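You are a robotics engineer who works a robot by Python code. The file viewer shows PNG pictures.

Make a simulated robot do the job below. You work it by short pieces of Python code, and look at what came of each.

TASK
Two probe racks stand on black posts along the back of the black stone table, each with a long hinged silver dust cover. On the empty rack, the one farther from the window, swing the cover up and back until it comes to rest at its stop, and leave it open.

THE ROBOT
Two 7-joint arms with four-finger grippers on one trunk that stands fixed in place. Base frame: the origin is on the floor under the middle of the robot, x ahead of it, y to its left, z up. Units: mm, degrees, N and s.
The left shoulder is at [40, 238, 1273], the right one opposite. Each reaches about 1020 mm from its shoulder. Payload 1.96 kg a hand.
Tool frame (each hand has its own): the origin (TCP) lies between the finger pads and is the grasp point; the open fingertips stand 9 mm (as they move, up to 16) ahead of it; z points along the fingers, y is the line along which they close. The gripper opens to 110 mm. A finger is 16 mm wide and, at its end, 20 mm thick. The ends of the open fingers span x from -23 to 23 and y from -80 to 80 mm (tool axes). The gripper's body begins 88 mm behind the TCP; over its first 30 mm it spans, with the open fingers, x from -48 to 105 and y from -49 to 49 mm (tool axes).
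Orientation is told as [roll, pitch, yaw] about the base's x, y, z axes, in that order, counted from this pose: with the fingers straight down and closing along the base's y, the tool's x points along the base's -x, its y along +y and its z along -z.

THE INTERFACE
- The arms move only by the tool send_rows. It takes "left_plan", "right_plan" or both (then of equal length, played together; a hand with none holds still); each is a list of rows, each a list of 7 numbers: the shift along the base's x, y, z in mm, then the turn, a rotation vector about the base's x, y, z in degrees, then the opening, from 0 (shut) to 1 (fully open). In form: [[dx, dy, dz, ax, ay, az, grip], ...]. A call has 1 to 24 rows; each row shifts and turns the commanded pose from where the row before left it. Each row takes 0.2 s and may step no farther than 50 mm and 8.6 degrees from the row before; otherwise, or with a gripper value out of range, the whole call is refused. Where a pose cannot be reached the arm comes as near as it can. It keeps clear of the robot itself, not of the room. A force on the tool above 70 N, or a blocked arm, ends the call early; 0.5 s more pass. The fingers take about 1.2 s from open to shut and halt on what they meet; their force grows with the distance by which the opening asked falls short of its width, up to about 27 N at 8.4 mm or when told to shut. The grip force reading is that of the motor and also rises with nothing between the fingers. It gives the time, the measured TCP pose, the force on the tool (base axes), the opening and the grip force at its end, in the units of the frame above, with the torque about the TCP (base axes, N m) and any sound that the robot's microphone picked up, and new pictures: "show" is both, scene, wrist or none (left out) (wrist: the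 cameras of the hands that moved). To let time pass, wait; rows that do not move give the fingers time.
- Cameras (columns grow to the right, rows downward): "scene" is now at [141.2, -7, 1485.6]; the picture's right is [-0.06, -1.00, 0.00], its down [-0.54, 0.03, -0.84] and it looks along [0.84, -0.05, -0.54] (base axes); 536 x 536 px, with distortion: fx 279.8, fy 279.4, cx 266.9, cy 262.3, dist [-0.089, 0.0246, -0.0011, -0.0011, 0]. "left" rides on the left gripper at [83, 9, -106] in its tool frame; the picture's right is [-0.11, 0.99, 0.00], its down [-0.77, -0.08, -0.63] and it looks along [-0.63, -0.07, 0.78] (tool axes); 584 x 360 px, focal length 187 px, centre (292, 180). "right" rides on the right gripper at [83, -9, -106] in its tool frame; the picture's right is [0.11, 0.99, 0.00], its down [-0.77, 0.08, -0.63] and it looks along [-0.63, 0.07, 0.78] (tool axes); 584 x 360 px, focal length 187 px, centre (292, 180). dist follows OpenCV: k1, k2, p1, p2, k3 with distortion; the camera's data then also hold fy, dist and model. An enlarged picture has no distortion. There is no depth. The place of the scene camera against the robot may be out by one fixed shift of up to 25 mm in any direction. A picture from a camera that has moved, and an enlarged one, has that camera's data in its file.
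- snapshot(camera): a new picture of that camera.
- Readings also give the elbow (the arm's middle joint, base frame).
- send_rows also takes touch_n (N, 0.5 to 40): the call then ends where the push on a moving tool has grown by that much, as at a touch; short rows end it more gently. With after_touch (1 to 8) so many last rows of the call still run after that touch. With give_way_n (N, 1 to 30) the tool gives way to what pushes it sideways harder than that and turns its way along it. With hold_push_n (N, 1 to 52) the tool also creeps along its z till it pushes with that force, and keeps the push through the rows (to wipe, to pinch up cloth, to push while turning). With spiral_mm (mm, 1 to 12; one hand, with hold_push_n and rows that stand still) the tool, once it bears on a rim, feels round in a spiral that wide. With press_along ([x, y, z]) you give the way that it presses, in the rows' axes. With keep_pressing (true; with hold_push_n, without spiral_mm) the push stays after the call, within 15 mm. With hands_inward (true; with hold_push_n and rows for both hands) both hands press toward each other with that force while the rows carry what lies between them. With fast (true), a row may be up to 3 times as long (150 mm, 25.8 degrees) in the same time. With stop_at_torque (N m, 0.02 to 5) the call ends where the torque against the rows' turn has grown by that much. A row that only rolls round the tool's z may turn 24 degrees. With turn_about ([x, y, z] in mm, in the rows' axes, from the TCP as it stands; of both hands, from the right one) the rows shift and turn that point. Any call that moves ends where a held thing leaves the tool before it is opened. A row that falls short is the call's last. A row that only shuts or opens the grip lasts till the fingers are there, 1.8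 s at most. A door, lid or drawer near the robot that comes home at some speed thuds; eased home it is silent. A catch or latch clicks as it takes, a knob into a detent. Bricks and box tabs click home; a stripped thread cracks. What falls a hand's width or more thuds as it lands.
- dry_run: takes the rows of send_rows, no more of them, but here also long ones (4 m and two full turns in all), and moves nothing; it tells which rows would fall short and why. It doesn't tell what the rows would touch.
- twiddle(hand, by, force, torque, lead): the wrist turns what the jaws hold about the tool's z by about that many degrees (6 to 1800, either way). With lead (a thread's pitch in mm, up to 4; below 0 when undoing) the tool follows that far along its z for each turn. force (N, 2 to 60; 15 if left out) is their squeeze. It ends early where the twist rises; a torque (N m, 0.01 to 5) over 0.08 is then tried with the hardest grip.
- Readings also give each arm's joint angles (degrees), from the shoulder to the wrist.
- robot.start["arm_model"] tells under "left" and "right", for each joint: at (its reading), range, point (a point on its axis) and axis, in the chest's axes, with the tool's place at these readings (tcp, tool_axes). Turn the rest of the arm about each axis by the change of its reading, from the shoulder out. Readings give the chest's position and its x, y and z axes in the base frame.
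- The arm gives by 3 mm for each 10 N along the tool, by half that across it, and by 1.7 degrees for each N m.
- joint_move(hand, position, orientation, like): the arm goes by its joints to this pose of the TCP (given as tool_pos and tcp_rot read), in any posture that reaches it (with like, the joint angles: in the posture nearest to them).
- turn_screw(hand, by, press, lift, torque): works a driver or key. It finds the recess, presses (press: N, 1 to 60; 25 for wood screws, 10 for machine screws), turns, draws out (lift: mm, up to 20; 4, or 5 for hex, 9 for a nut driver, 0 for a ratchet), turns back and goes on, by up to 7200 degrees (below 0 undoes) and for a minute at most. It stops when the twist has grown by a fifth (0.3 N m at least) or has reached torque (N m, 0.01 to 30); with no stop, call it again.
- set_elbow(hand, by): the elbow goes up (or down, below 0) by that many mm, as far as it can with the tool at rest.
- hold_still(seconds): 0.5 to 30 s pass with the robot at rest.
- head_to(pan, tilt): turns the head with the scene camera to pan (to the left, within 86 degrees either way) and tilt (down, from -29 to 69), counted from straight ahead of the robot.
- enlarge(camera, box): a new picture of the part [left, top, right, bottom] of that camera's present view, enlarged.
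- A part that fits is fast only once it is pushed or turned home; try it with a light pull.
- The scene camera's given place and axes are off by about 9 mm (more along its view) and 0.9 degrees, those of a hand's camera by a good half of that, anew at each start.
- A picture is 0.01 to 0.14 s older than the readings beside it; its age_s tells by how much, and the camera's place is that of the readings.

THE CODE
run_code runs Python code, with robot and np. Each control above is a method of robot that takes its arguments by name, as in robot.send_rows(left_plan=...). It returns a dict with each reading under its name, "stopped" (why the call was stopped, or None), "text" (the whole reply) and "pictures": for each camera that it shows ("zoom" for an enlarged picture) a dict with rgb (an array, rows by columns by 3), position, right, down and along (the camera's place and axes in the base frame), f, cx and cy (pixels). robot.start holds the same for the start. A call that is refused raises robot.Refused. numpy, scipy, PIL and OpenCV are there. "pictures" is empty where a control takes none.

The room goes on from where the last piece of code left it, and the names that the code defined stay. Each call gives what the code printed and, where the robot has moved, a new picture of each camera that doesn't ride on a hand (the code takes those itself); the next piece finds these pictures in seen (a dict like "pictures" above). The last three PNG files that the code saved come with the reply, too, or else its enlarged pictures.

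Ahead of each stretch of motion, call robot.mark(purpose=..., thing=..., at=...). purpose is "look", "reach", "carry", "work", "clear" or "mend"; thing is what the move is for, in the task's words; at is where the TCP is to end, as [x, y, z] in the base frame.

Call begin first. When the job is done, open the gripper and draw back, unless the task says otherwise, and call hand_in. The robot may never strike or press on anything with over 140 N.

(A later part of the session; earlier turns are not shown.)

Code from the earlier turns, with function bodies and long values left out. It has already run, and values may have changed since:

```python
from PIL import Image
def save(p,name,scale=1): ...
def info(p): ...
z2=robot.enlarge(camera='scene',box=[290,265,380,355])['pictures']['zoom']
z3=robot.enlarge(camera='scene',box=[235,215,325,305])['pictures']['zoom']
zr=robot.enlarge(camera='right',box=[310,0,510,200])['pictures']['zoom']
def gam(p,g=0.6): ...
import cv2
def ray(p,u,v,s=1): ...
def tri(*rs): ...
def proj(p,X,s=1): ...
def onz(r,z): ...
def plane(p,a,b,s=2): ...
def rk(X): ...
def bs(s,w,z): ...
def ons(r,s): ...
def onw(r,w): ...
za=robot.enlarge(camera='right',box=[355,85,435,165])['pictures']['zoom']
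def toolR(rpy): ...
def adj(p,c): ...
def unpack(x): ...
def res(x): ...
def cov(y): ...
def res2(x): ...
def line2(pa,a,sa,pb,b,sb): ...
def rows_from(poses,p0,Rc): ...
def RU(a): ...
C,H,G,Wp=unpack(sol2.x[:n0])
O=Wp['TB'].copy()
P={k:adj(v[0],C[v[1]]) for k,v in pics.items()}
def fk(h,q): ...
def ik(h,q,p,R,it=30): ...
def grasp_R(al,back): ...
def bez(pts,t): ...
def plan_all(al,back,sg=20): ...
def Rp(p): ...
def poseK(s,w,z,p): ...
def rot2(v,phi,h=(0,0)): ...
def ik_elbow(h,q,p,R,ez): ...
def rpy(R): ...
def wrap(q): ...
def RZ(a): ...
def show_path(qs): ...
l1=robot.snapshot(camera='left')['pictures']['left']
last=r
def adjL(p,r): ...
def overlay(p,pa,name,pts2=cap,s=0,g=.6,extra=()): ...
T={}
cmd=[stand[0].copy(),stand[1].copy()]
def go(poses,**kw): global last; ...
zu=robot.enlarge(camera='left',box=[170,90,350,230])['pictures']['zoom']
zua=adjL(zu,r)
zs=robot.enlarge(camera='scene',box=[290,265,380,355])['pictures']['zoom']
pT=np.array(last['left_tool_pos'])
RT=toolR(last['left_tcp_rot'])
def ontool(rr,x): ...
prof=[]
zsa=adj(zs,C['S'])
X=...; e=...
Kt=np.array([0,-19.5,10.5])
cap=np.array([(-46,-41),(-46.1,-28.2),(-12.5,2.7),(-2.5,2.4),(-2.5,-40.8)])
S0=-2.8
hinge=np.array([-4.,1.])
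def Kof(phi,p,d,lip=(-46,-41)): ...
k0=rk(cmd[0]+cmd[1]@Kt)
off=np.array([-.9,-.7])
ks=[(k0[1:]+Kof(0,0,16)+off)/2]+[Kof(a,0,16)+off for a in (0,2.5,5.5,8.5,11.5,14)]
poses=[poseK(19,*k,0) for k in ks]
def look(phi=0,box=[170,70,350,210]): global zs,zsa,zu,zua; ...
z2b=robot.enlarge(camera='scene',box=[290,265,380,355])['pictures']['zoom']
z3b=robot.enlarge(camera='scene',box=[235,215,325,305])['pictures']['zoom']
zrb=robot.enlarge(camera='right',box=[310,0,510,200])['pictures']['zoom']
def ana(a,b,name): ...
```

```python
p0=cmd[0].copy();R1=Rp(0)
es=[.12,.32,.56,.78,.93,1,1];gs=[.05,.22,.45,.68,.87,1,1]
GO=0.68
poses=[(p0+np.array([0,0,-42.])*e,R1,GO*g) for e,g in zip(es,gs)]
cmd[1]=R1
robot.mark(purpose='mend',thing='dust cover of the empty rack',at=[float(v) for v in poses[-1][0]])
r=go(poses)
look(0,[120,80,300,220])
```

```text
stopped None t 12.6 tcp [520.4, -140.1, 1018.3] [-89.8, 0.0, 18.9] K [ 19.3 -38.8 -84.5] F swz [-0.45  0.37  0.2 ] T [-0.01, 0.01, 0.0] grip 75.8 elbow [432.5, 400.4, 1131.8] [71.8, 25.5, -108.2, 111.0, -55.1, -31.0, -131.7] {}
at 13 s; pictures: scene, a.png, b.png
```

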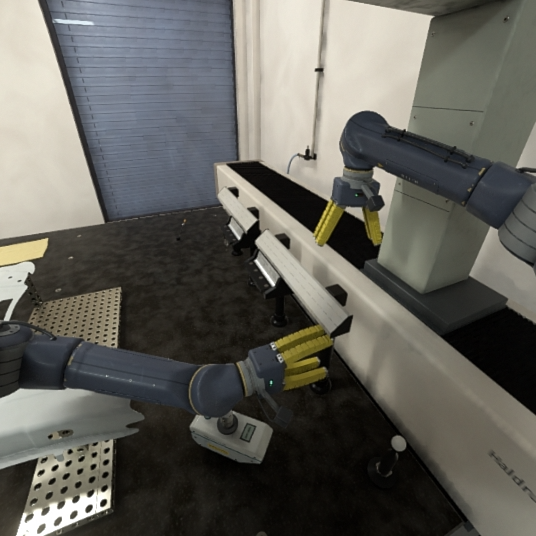

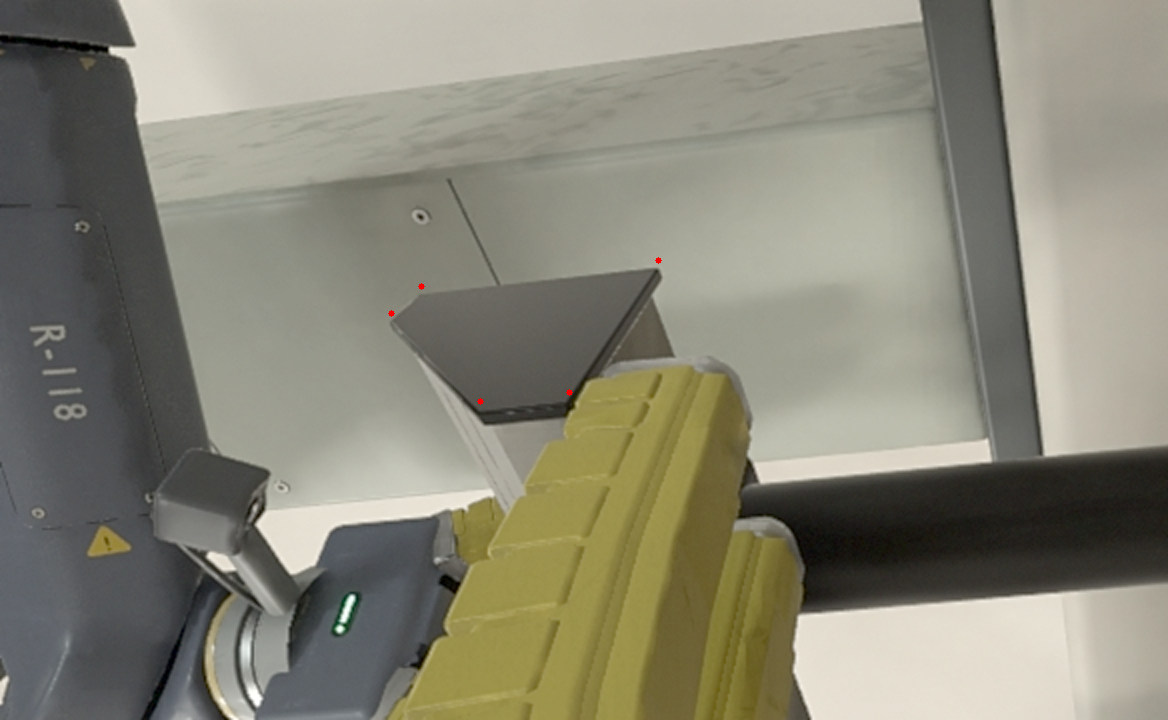

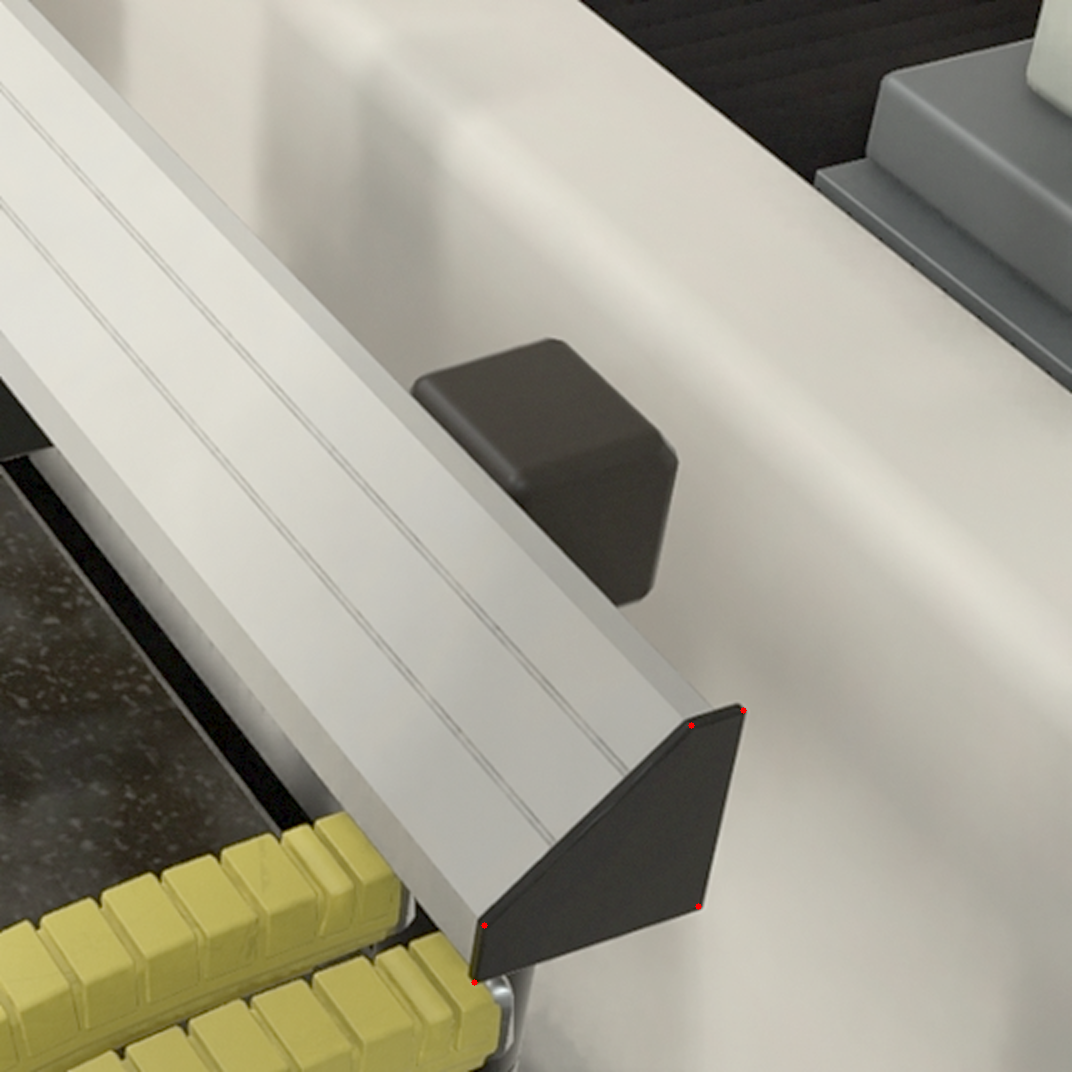

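```python
pT=np.array(last['left_tool_pos']);RT=toolR(last['left_tcp_rot'])
for uv in ((715,358),(612,363),(588,380),(566,430),(525,488),(487,555),(444,630),(403,710)):
    t=ontool(ray(zua,*uv,2),21.7);print(uv,t,rk(pT+RT@t))
X,e=tri(ray(zsa,500,1005,2),ray(zua,588,380,2));print('rib',rk(X),RT.T@(X-pT),e)
for n,a,b in (('FB',(478,982),(568,403)),('FT',(482,922),(481,411)),('TF',(690,724),(391,319)),('TB',(745,711),(420,294)),('BB',(702,908),(658,268))):
    X,e=tri(ray(zsa,*a,2),ray(zua,*b,2));print(n,rk(X),e)
print(rk(cmd[0]),rk(pT))
```

```text
(715, 358) [ 21.7 -44.    9.4] [ -2.4 -39.8 -60. ]
(612, 363) [ 21.7 -59.7  11.1] [ -2.4 -38.1 -44.3]
(588, 380) [ 21.7 -61.7   6.7] [ -2.4 -42.5 -42.3]
(566, 430) [ 21.7 -60.1  -6.1] [ -2.4 -55.3 -43.9]
(525, 488) [ 21.7 -60.5 -18.5] [ -2.4 -67.7 -43.4]
(487, 555) [ 21.7 -59.8 -30.8] [ -2.3 -80.  -44.1]
(444, 630) [ 21.7 -59.2 -42.4] [ -2.3 -91.6 -44.7]
(403, 710) [ 21.7 -58.1 -52.7] [  -2.3 -101.9  -45.7]
rib [ -4.8 -43.7 -43.9] [ 24.05 -60.12   5.51] [1.6, 1.6]
FB [ -2.3 -46.  -40.7] [1.0, 1.0]
FT [ -1.9 -46.3 -28. ] [0.4, 0.4]
TF [ -2.3 -12.8   2.8] [0.4, 0.4]
TB [-2.5 -2.8  2.6] [0.8, 0.8]
BB [ -2.3  -2.6 -40.8] [1.0, 1.0]
[  20.2  -50.6 -104.8] [  19.3  -49.4 -104. ]
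at 13 s; pictures: none, as the robot has not moved
```

```python
Kt=np.array([0,-60.5,9.])
off=np.array([-1.1,-.8])
ks=[(-36,-43.6),(-31.5,-43),(-31,-40.5),(-32,-38.3),(-33.8,-36.2),(-35.8,-34.1),(-38,-32),(-40,-30)]
poses=[poseK(21,*(np.array(k)+off),0)[:2]+(GO,) for k in ks]
robot.mark(purpose='work',thing='dust cover of the empty rack',at=[float(v) for v in poses[-1][0]])
r=go(poses,touch_n=26)
look(15,[120,70,300,210])
```

```text
stopped None t 14.6 tcp [524.0, -144.3, 1024.6] [-88.1, -0.3, 19.2] K [ 21.1 -33.2 -37.5] F swz [ -0.13  12.96 -16.9 ] T [0.81, -0.11, 0.26] grip 72.3 elbow [435.5, 396.6, 1150.3] [74.3, 24.8, -109.6, 111.8, -49.5, -31.8, -134.7] {}
at 15 s; pictures: scene, a.png, b.png
```

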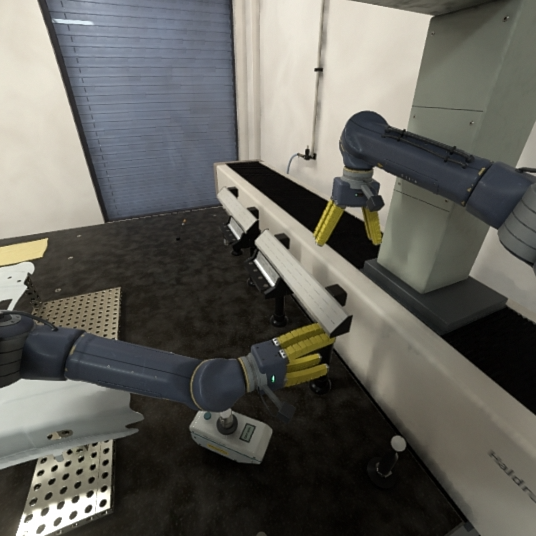

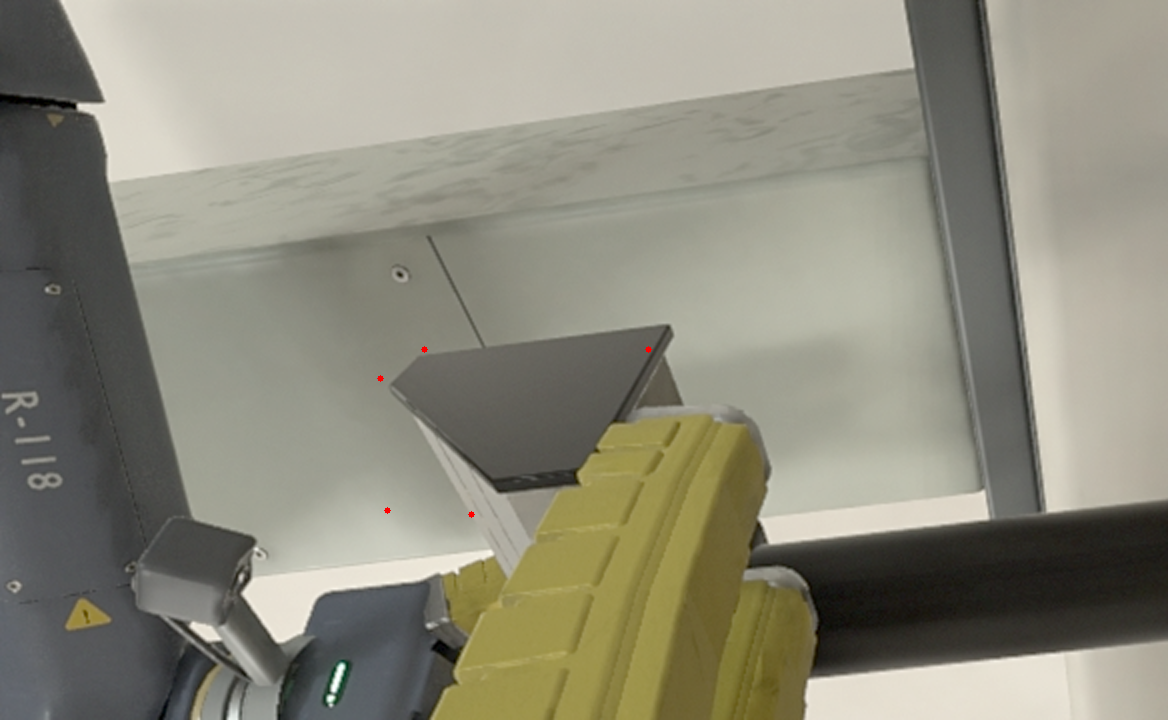

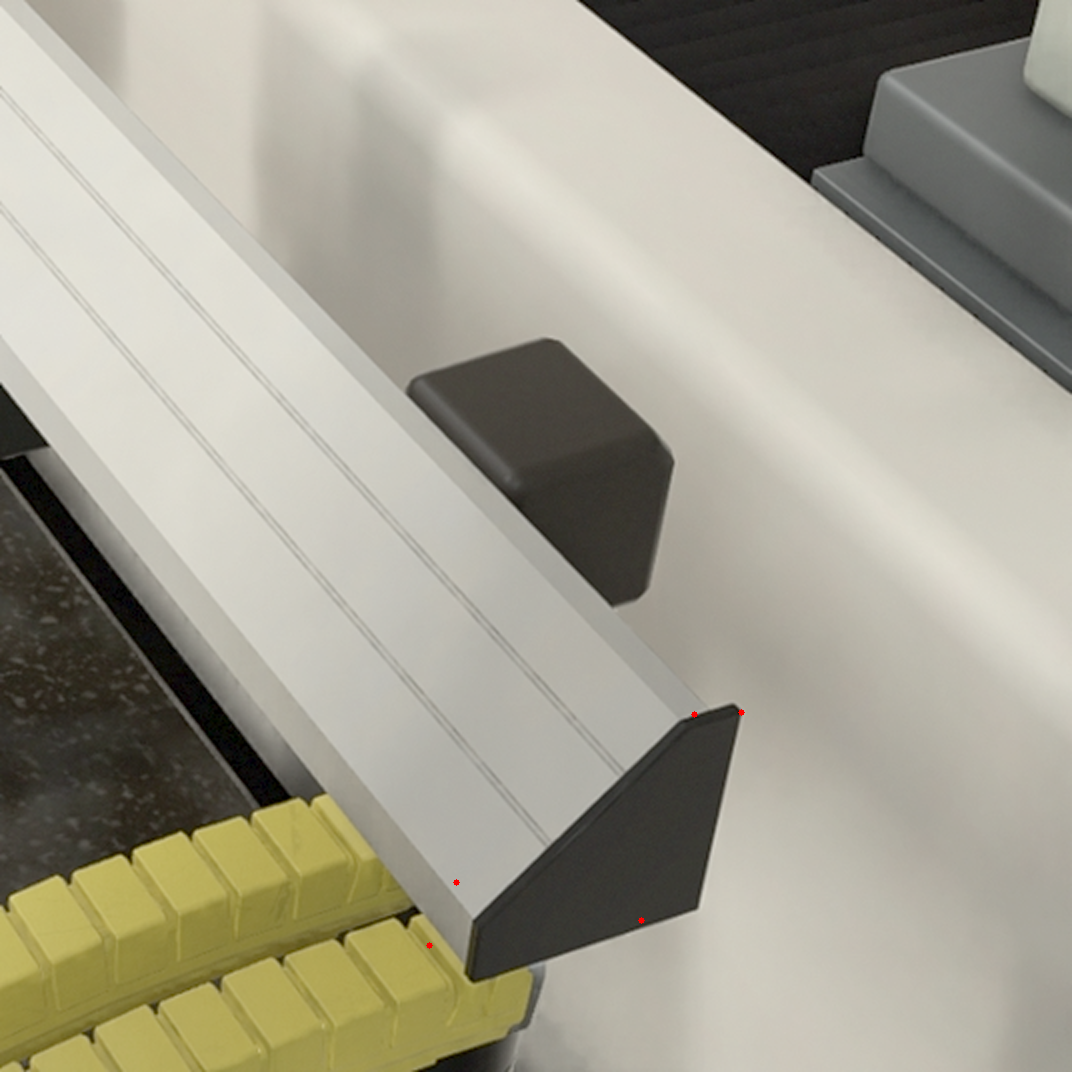

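```python
l2=robot.snapshot(camera='left')['pictures']['left'];save(gam(l2,.55),'a.png',2)
ze=robot.enlarge(camera='left',box=[160,125,250,185])['pictures']['zoom'];save(gam(ze,.7),'b.png',2)
zm=robot.enlarge(camera='left',box=[230,190,350,310])['pictures']['zoom'];save(gam(zm,.45),'c.png',2)
for uv,z in (((445,390),-100),((465,412),-70),((495,410),-70),((525,442),-43)): print(uv,rk(onz(ray(P['zr'],*uv,2),O[2]+z)))
```

```text
(445, 390) [ 212.7   16.1 -100. ]
(465, 412) [209.2  19.2 -70. ]
(495, 410) [210.8   9.7 -70. ]
(525, 442) [210.3  11.1 -43. ]
at 15 s; pictures: a.png, b.png, c.png
```

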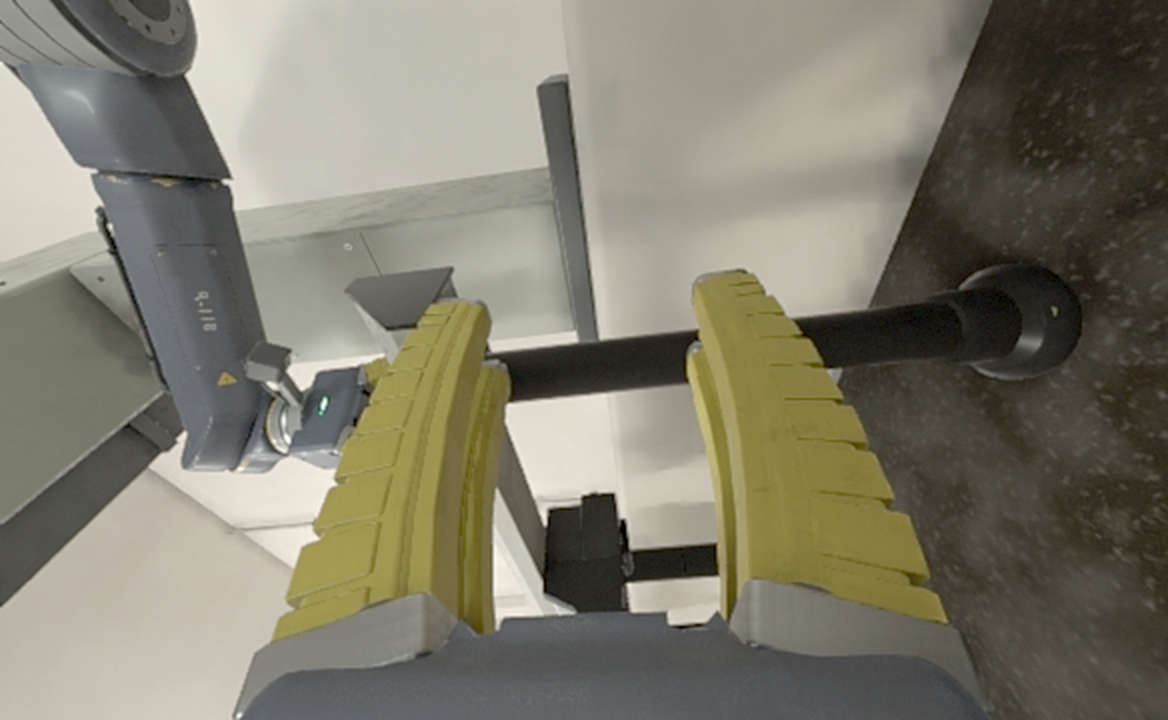

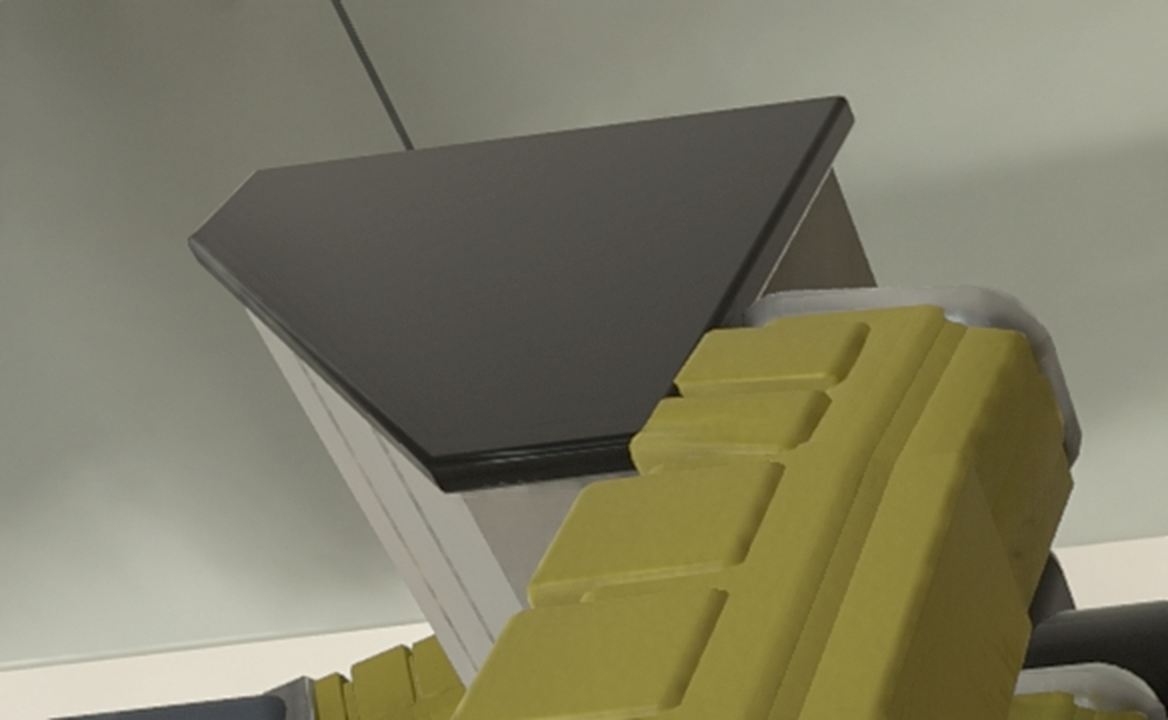

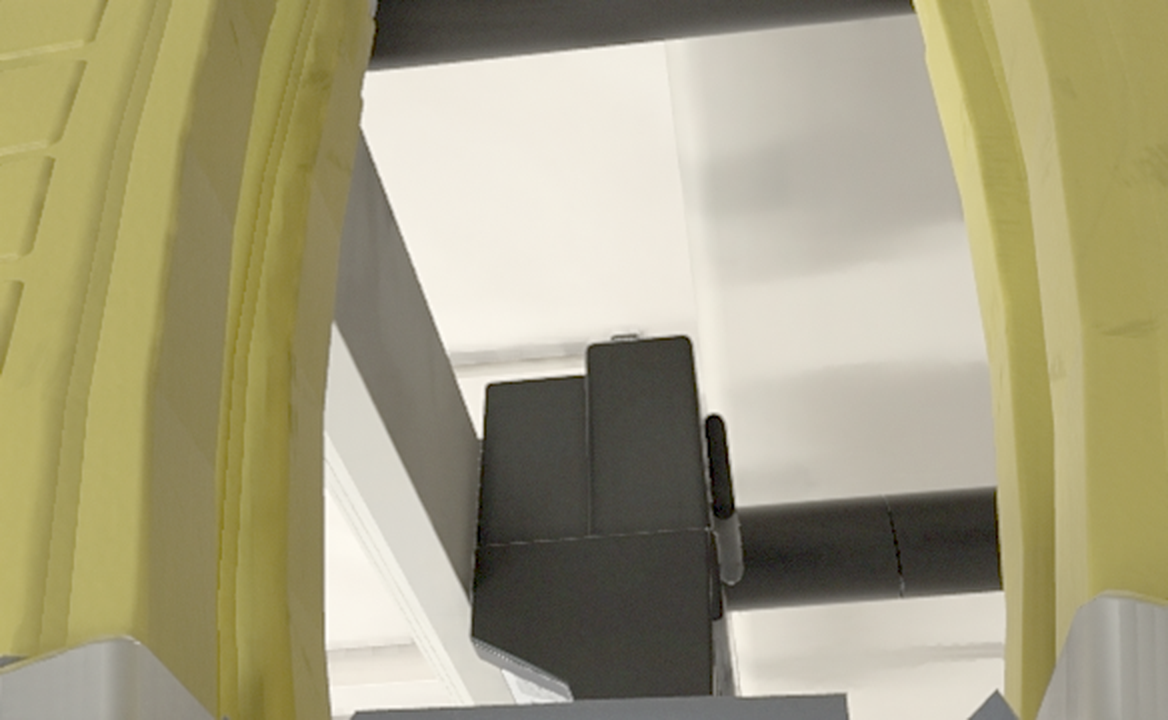

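```python
ks=[(21,-36,-36),(21,-32,-42.5),(26,-30,-44),(33,-29,-44),(37,-28.5,-42.5),(37,-28.5,-39.8),(37,-30,-37.5),(37,-32.3,-35.2),(37,-34.6,-32.8),(37,-36.8,-30.3),(37,-38.8,-27.7),(37,-40.5,-25)]
poses=[poseK(k[0],*(np.array(k[1:])+off),0)[:2]+(GO,) for k in ks]
robot.mark(purpose='mend',thing='dust cover of the empty rack',at=[float(v) for v in poses[4][0]])
r=go(poses[:5])
robot.mark(purpose='work',thing='dust cover of the empty rack',at=[float(v) for v in poses[-1][0]])
r=go(poses[5:],touch_n=34)
look(20,[120,30,300,170])
```

```text
stopped None t 16.1 tcp [540.2, -145.5, 1019.9] [-89.7, 0.1, 18.8] K [ 36.3 -28.5 -42. ] F swz [-0.45  0.69 -0.3 ] T [0.02, 0.02, 0.03] grip 75.9 elbow [427.1, 395.3, 1130.7] [71.5, 24.7, -106.4, 107.8, -58.5, -28.0, -129.0] {}
stopped None t 17.8 tcp [538.3, -140.4, 1025.5] [-87.7, 0.1, 18.9] K [ 36.2 -31.8 -36.7] F swz [ -1.43  19.5  -23.2 ] T [1.07, 0.19, 0.13] grip 71.2 elbow [436.7, 398.4, 1153.6] [74.6, 25.3, -108.5, 109.9, -52.3, -28.4, -132.3] {}
at 18 s; pictures: scene, a.png, b.png
```

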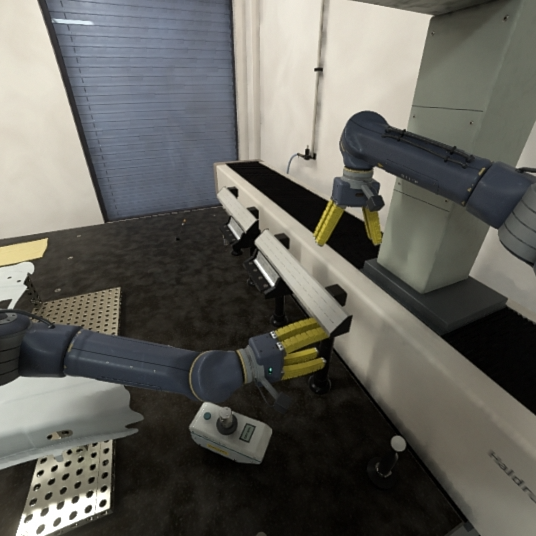

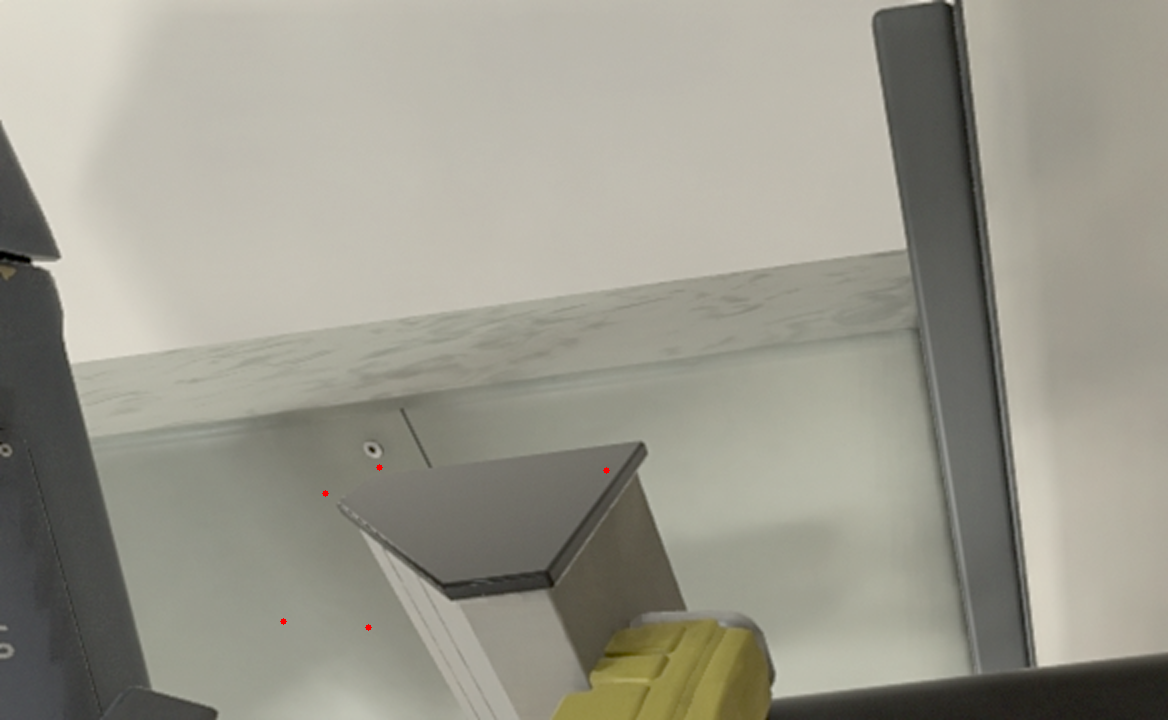

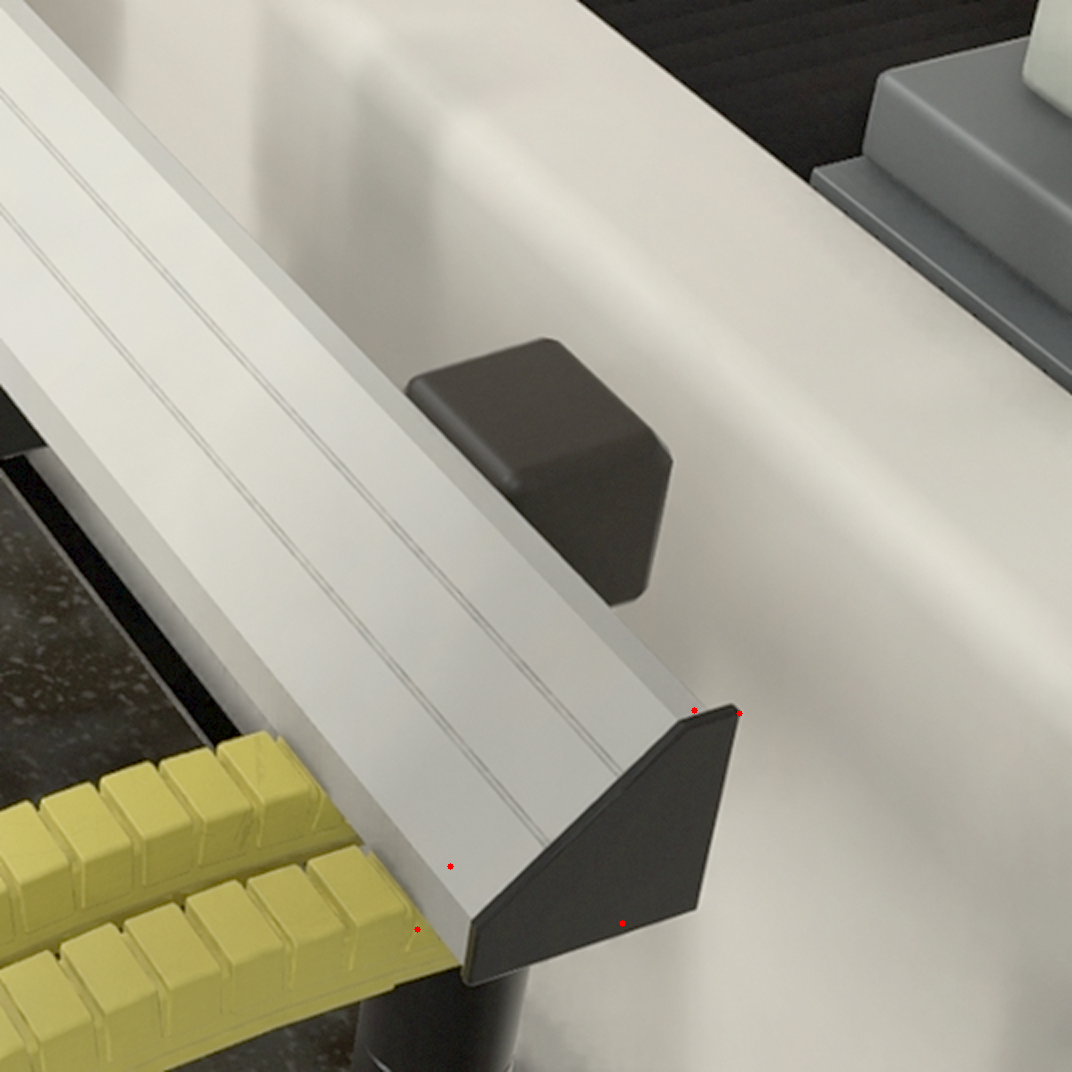

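```python
print(last['text'])
za2=robot.enlarge(camera='right',box=[355,85,435,165])['pictures']['zoom']
ana(za,za2,'a.png')
ze=robot.enlarge(camera='left',box=[175,125,245,175])['pictures']['zoom'];save(gam(ze,.8),'b.png',2)
zg=robot.enlarge(camera='scene',box=[243,245,298,300])['pictures']['zoom'];save(gam(zg,.55),'c.png',2)
```

```text
t: 17.8
left_tool_pos: [538.3, -140.4, 1025.5]
left_tcp_rot: [-87.7, 0.1, 18.9]
left_force: [5.0, -18.9, -23.2]
left_ft_torque: [1.07, 0.19, 0.13]
left_grip_width: 71.2
left_finger_force: 0.0
left_joint angles: [74.6, 25.3, -108.5, 109.9, -52.3, -28.4, -132.3]
left_elbow: [436.7, 398.4, 1153.6]
right_tool_pos: [731.7, -240.1, 1170.4]
right_tcp_rot: [0.1, 0.0, 0.0]
right_force: [0.5, 0.9, 0.4]
right_ft_torque: [0.01, 0.0, -0.01]
right_grip_width: 110.1
right_finger_force: 0.1
right_joint angles: [98.5, 27.9, -86.0, 64.5, 137.3, -125.1, 81.1]
right_elbow: [444.4, -414.0, 1333.1]
left joints allow a turn about the tool's z of: [80.0, -360.0]
chest position: [0.9, -1.9, 1272.8]
chest axes: [[1.0, -0.0004, -0.0008], [0.0005, 1.0, 0.001], [0.0008, -0.001, 1.0]]
head pan, tilt: [-3.3, 32.6]
at 18 s; pictures: a.png, b.png, c.png
```

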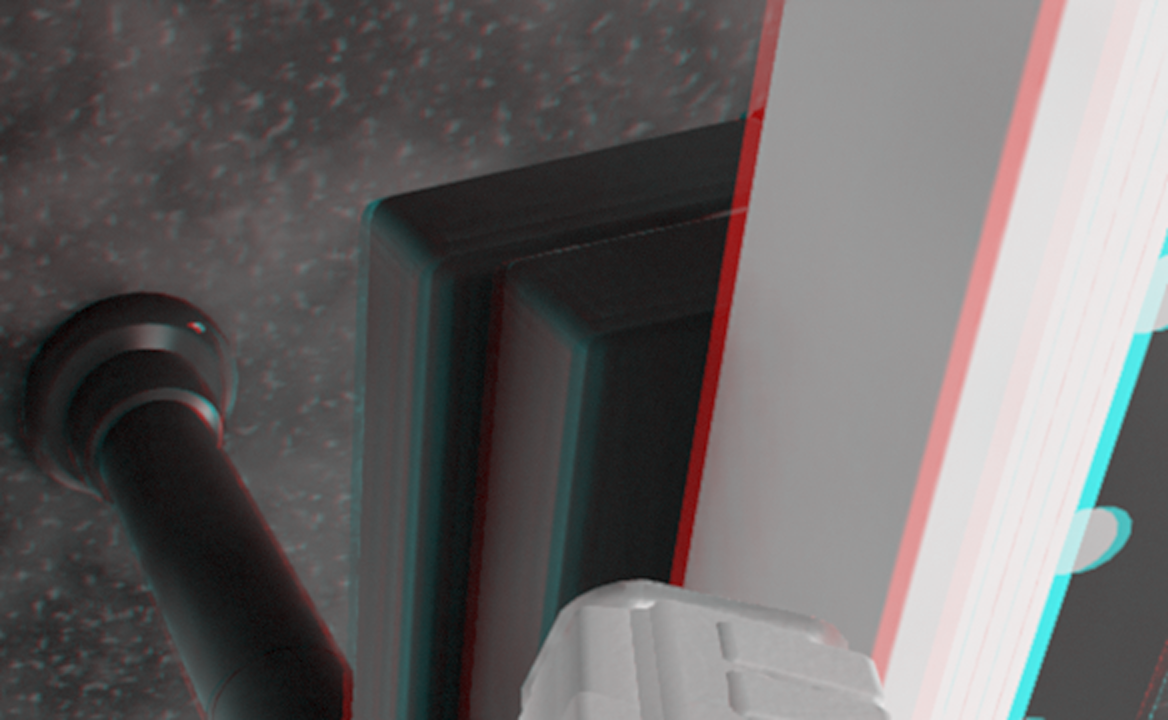

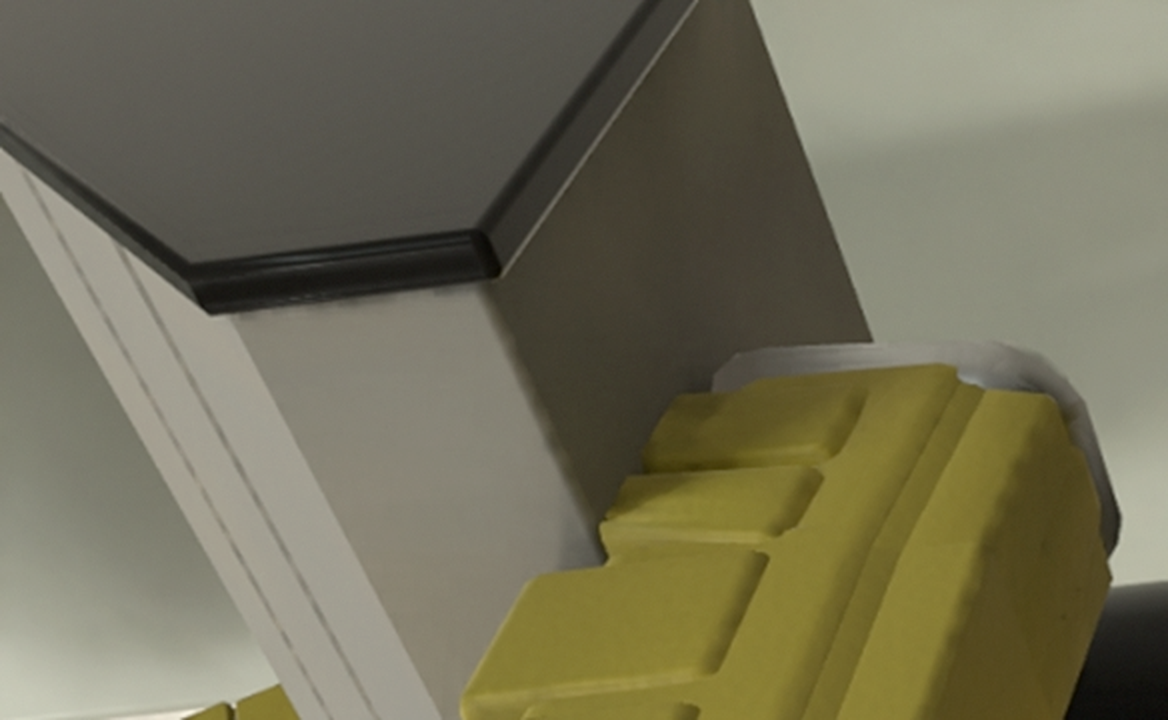

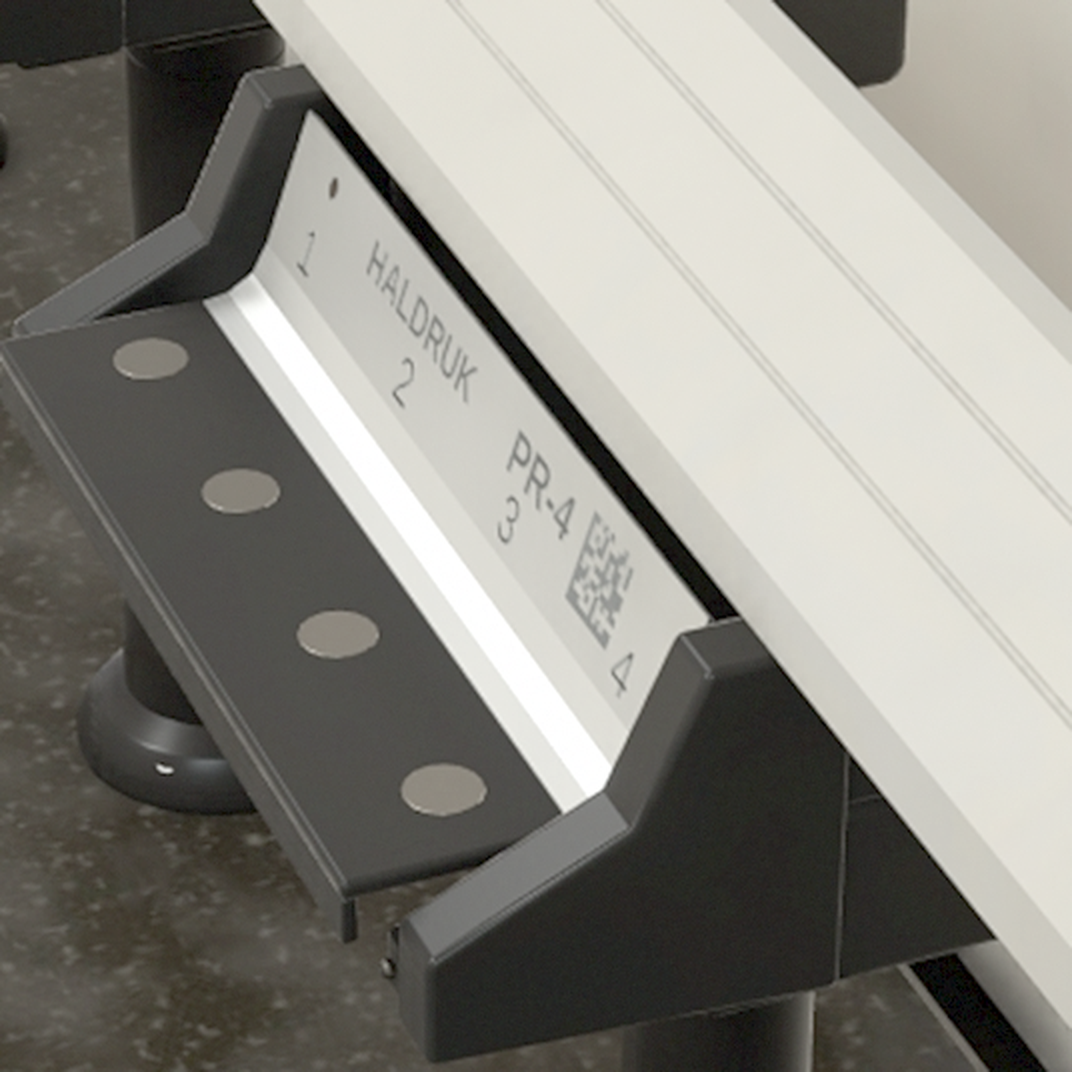

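```python
z3c=robot.enlarge(camera='scene',box=[235,215,325,305])['pictures']['zoom']
z2c=robot.enlarge(camera='scene',box=[290,265,380,355])['pictures']['zoom']
def shift(a,b,box):
    x0,y0,x1,y1=[v//2 for v in box]
    ga=cv2.cvtColor(a['rgb'],cv2.COLOR_RGB2GRAY).astype(np.float32);gb=cv2.cvtColor(b['rgb'],cv2.COLOR_RGB2GRAY).astype(np.float32)
    M=np.array([[1,0,x0],[0,1,y0]],np.float32)
    cc,M=cv2.findTransformECC(ga[y0:y1,x0:x1],gb,M,cv2.MOTION_TRANSLATION,(3,200,1e-7),None,3)
    return np.array([M[0,2]-x0,M[1,2]-y0]),cc
for lab,(A3,A2) in (('4.5N',(z3b,z2b)),('30N',(z3c,z2c))):
  print(lab)
  for n,a,b,box,X in (('far cap lip',z3,A3,(225,270,300,370),(408,-46,-33)),('far cap top',z3,A3,(335,150,425,215),(408,-7,2)),('far block',z3,A3,(500,200,670,300),(342,20,2)),
    ('label',z3,A3,(400,620,490,760),(245,-50,-57)),('dot1',z3,A3,(160,555,225,600),(352,-78,-72)),('dot4',z3,A3,(335,815,405,865),(237,-78,-72)),
    ('near block',z2,A2,(470,205,690,370),(75,20,2)),('near cap top',z2,A2,(660,570,760,650),(-2,-6,1)),('near cap BB',z2,A2,(660,750,730,815),(-2,-3,-41)),('near cap FT',z2,A2,(455,765,520,830),(-2,-46,-28))):
    s,cc=shift(a,b,box);pr=proj(adj(b,C['S']),bs(*X))-proj(adj(a,C['S']),bs(*X))
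    print('  ',n,s.round(2),'minus camera motion',(s-pr).round(2),round(cc,3))
```

```text
4.5N
   far cap lip [ 0.38 -0.3 ] minus camera motion [ 0.04 -0.2 ] 1.0
   far cap top [ 0.37 -0.31] minus camera motion [ 0.03 -0.23] 0.998
   far block [ 0.34 -0.34] minus camera motion [ 0.01 -0.26] 1.0
   label [ 0.35 -0.27] minus camera motion [ 0.01 -0.15] 0.998
   dot1 [ 0.32 -0.3 ] minus camera motion [-0.02 -0.19] 0.997
   dot4 [ 0.37 -0.27] minus camera motion [ 0.02 -0.13] 0.998
   near block [ 0.45 -0.25] minus camera motion [ 0.13 -0.12] 1.0
   near cap top [ 0.44 -0.19] minus camera motion [ 0.11 -0.02] 0.999
   near cap BB [ 0.43 -0.18] minus camera motion [0.12 0.  ] 1.0
   near cap FT [ 0.83 -0.37] minus camera motion [ 0.49 -0.17] 0.954
30N
   far cap lip [-2.7  -0.72] minus camera motion [ 0.07 -0.12] 0.999
   far cap top [-2.75 -0.79] minus camera motion [ 0.03 -0.04] 0.997
   far block [-2.75 -0.83] minus camera motion [-0.   -0.07] 1.0
   label [-2.9  -0.45] minus camera motion [-0.06 -0.11] 0.998
   dot1 [-2.6  -0.43] minus camera motion [ 0.17 -0.04] 0.996
   dot4 [-2.79 -0.33] minus camera motion [ 0.09 -0.12] 0.998
   near block [-2.88 -0.51] minus camera motion [-0.05 -0.19] 1.0
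   near cap top [-3.04 -0.17] minus camera motion [-0.04 -0.2 ] 0.999
   near cap BB [-2.99 -0.06] minus camera motion [-0.18 -0.14] 1.0
   near cap FT [-3.13  0.12] minus camera motion [-0.03 -0.15] 0.996
at 18 s; pictures: 061_zoom.png, 062_zoom.png
```

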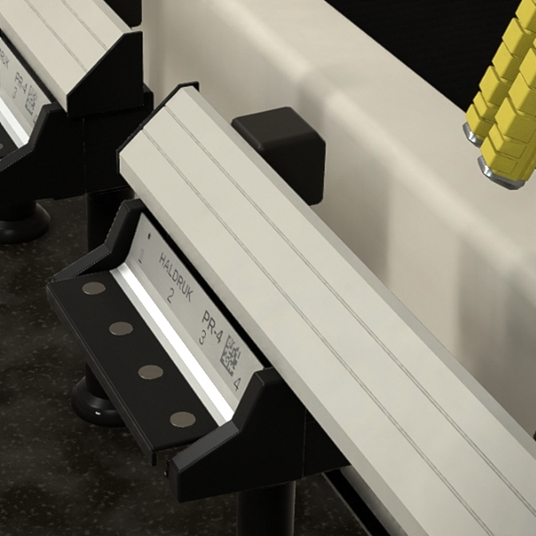

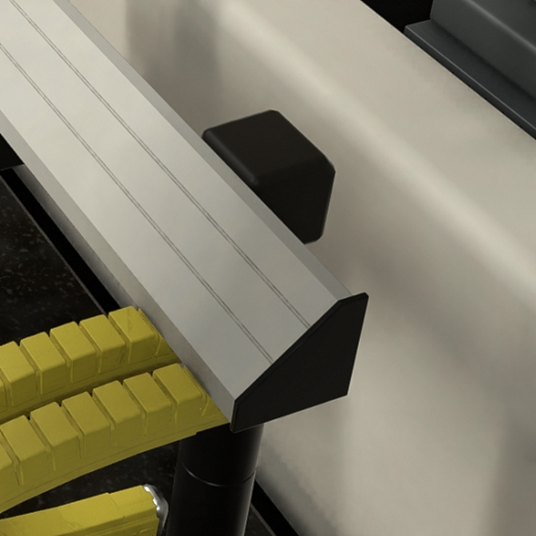

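```python
zga=adj(zg,C['S'])
for uv in ((151,358),(240,491),(338,634),(443,790),(0,343),(347,890),(204,300),(563,812)): print('z',uv,rk(onz(ray(zga,*uv,2),O[2]-72.3)))
sf=rk(onz(ray(zga,204,300,2),O[2]-72.3))[0];sn=rk(onz(ray(zga,347,890,2),O[2]-72.3))[0]
for uv in ((310,110),(268,240),(252,272),(228,291),(204,300)): print('far',uv,ons(ray(zga,*uv,2),sf))
for uv in ((347,890),(345,942),(356,940),(356,900),(710,618),(388,967),(393,932)): print('near',uv,ons(ray(zga,*uv,2),sn))
for uv in ((712,678),(775,660),(630,830),(437,962),(432,1062),(837,982),(849,755)): print('cheek',uv,ons(ray(zga,*uv,2),211))
zh=robot.enlarge(camera='scene',box=[215,210,260,255])['pictures']['zoom'];save(gam(zh,.45),'a.png',2)
zi=robot.enlarge(camera='right',box=[440,80,500,190])['pictures']['zoom'];save(gam(zi,.5),'b.png',2)
Image.fromarray(gam(l1,.45)['rgb'][200:320,260:360]).resize((900,1080),Image.LANCZOS).save('c.png')
```

```text
z (151, 358) [351.5 -78.  -72.3]
z (240, 491) [313.1 -78.2 -72.3]
z (338, 634) [274.8 -78.1 -72.3]
z (443, 790) [236.3 -78.2 -72.3]
z (0, 343) [363.8 -97.5 -72.3]
z (347, 890) [221.1 -97.6 -72.3]
z (204, 300) [364.  -65.1 -72.3]
z (563, 812) [226.  -65.5 -72.3]
far (310, 110) [364.  -47.8 -43.1]
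far (268, 240) [364.  -54.7 -64.1]
far (252, 272) [364.  -57.4 -69.1]
far (228, 291) [364.  -61.3 -71.6]
far (204, 300) [364.  -65.1 -72.3]
near (347, 890) [221.1 -97.7 -72.3]
near (345, 942) [221.1 -98.  -80.6]
near (356, 940) [221.1 -96.5 -80.7]
near (356, 900) [221.1 -96.4 -74.2]
near (710, 618) [221.1 -47.6 -42.9]
near (388, 967) [221.1 -92.1 -86.4]
near (393, 932) [221.1 -91.4 -80.9]
cheek (712, 678) [211.  -51.9 -44.6]
cheek (775, 660) [211.  -43.1 -44.1]
cheek (630, 830) [211.  -62.7 -65.5]
cheek (437, 962) [211.  -89.3 -79. ]
cheek (432, 1062) [211.  -90.  -95.1]
cheek (837, 982) [211.  -31.9 -99.3]
cheek (849, 755) [211.  -31.9 -62.1]
at 18 s; pictures: a.png, b.png, c.png
```

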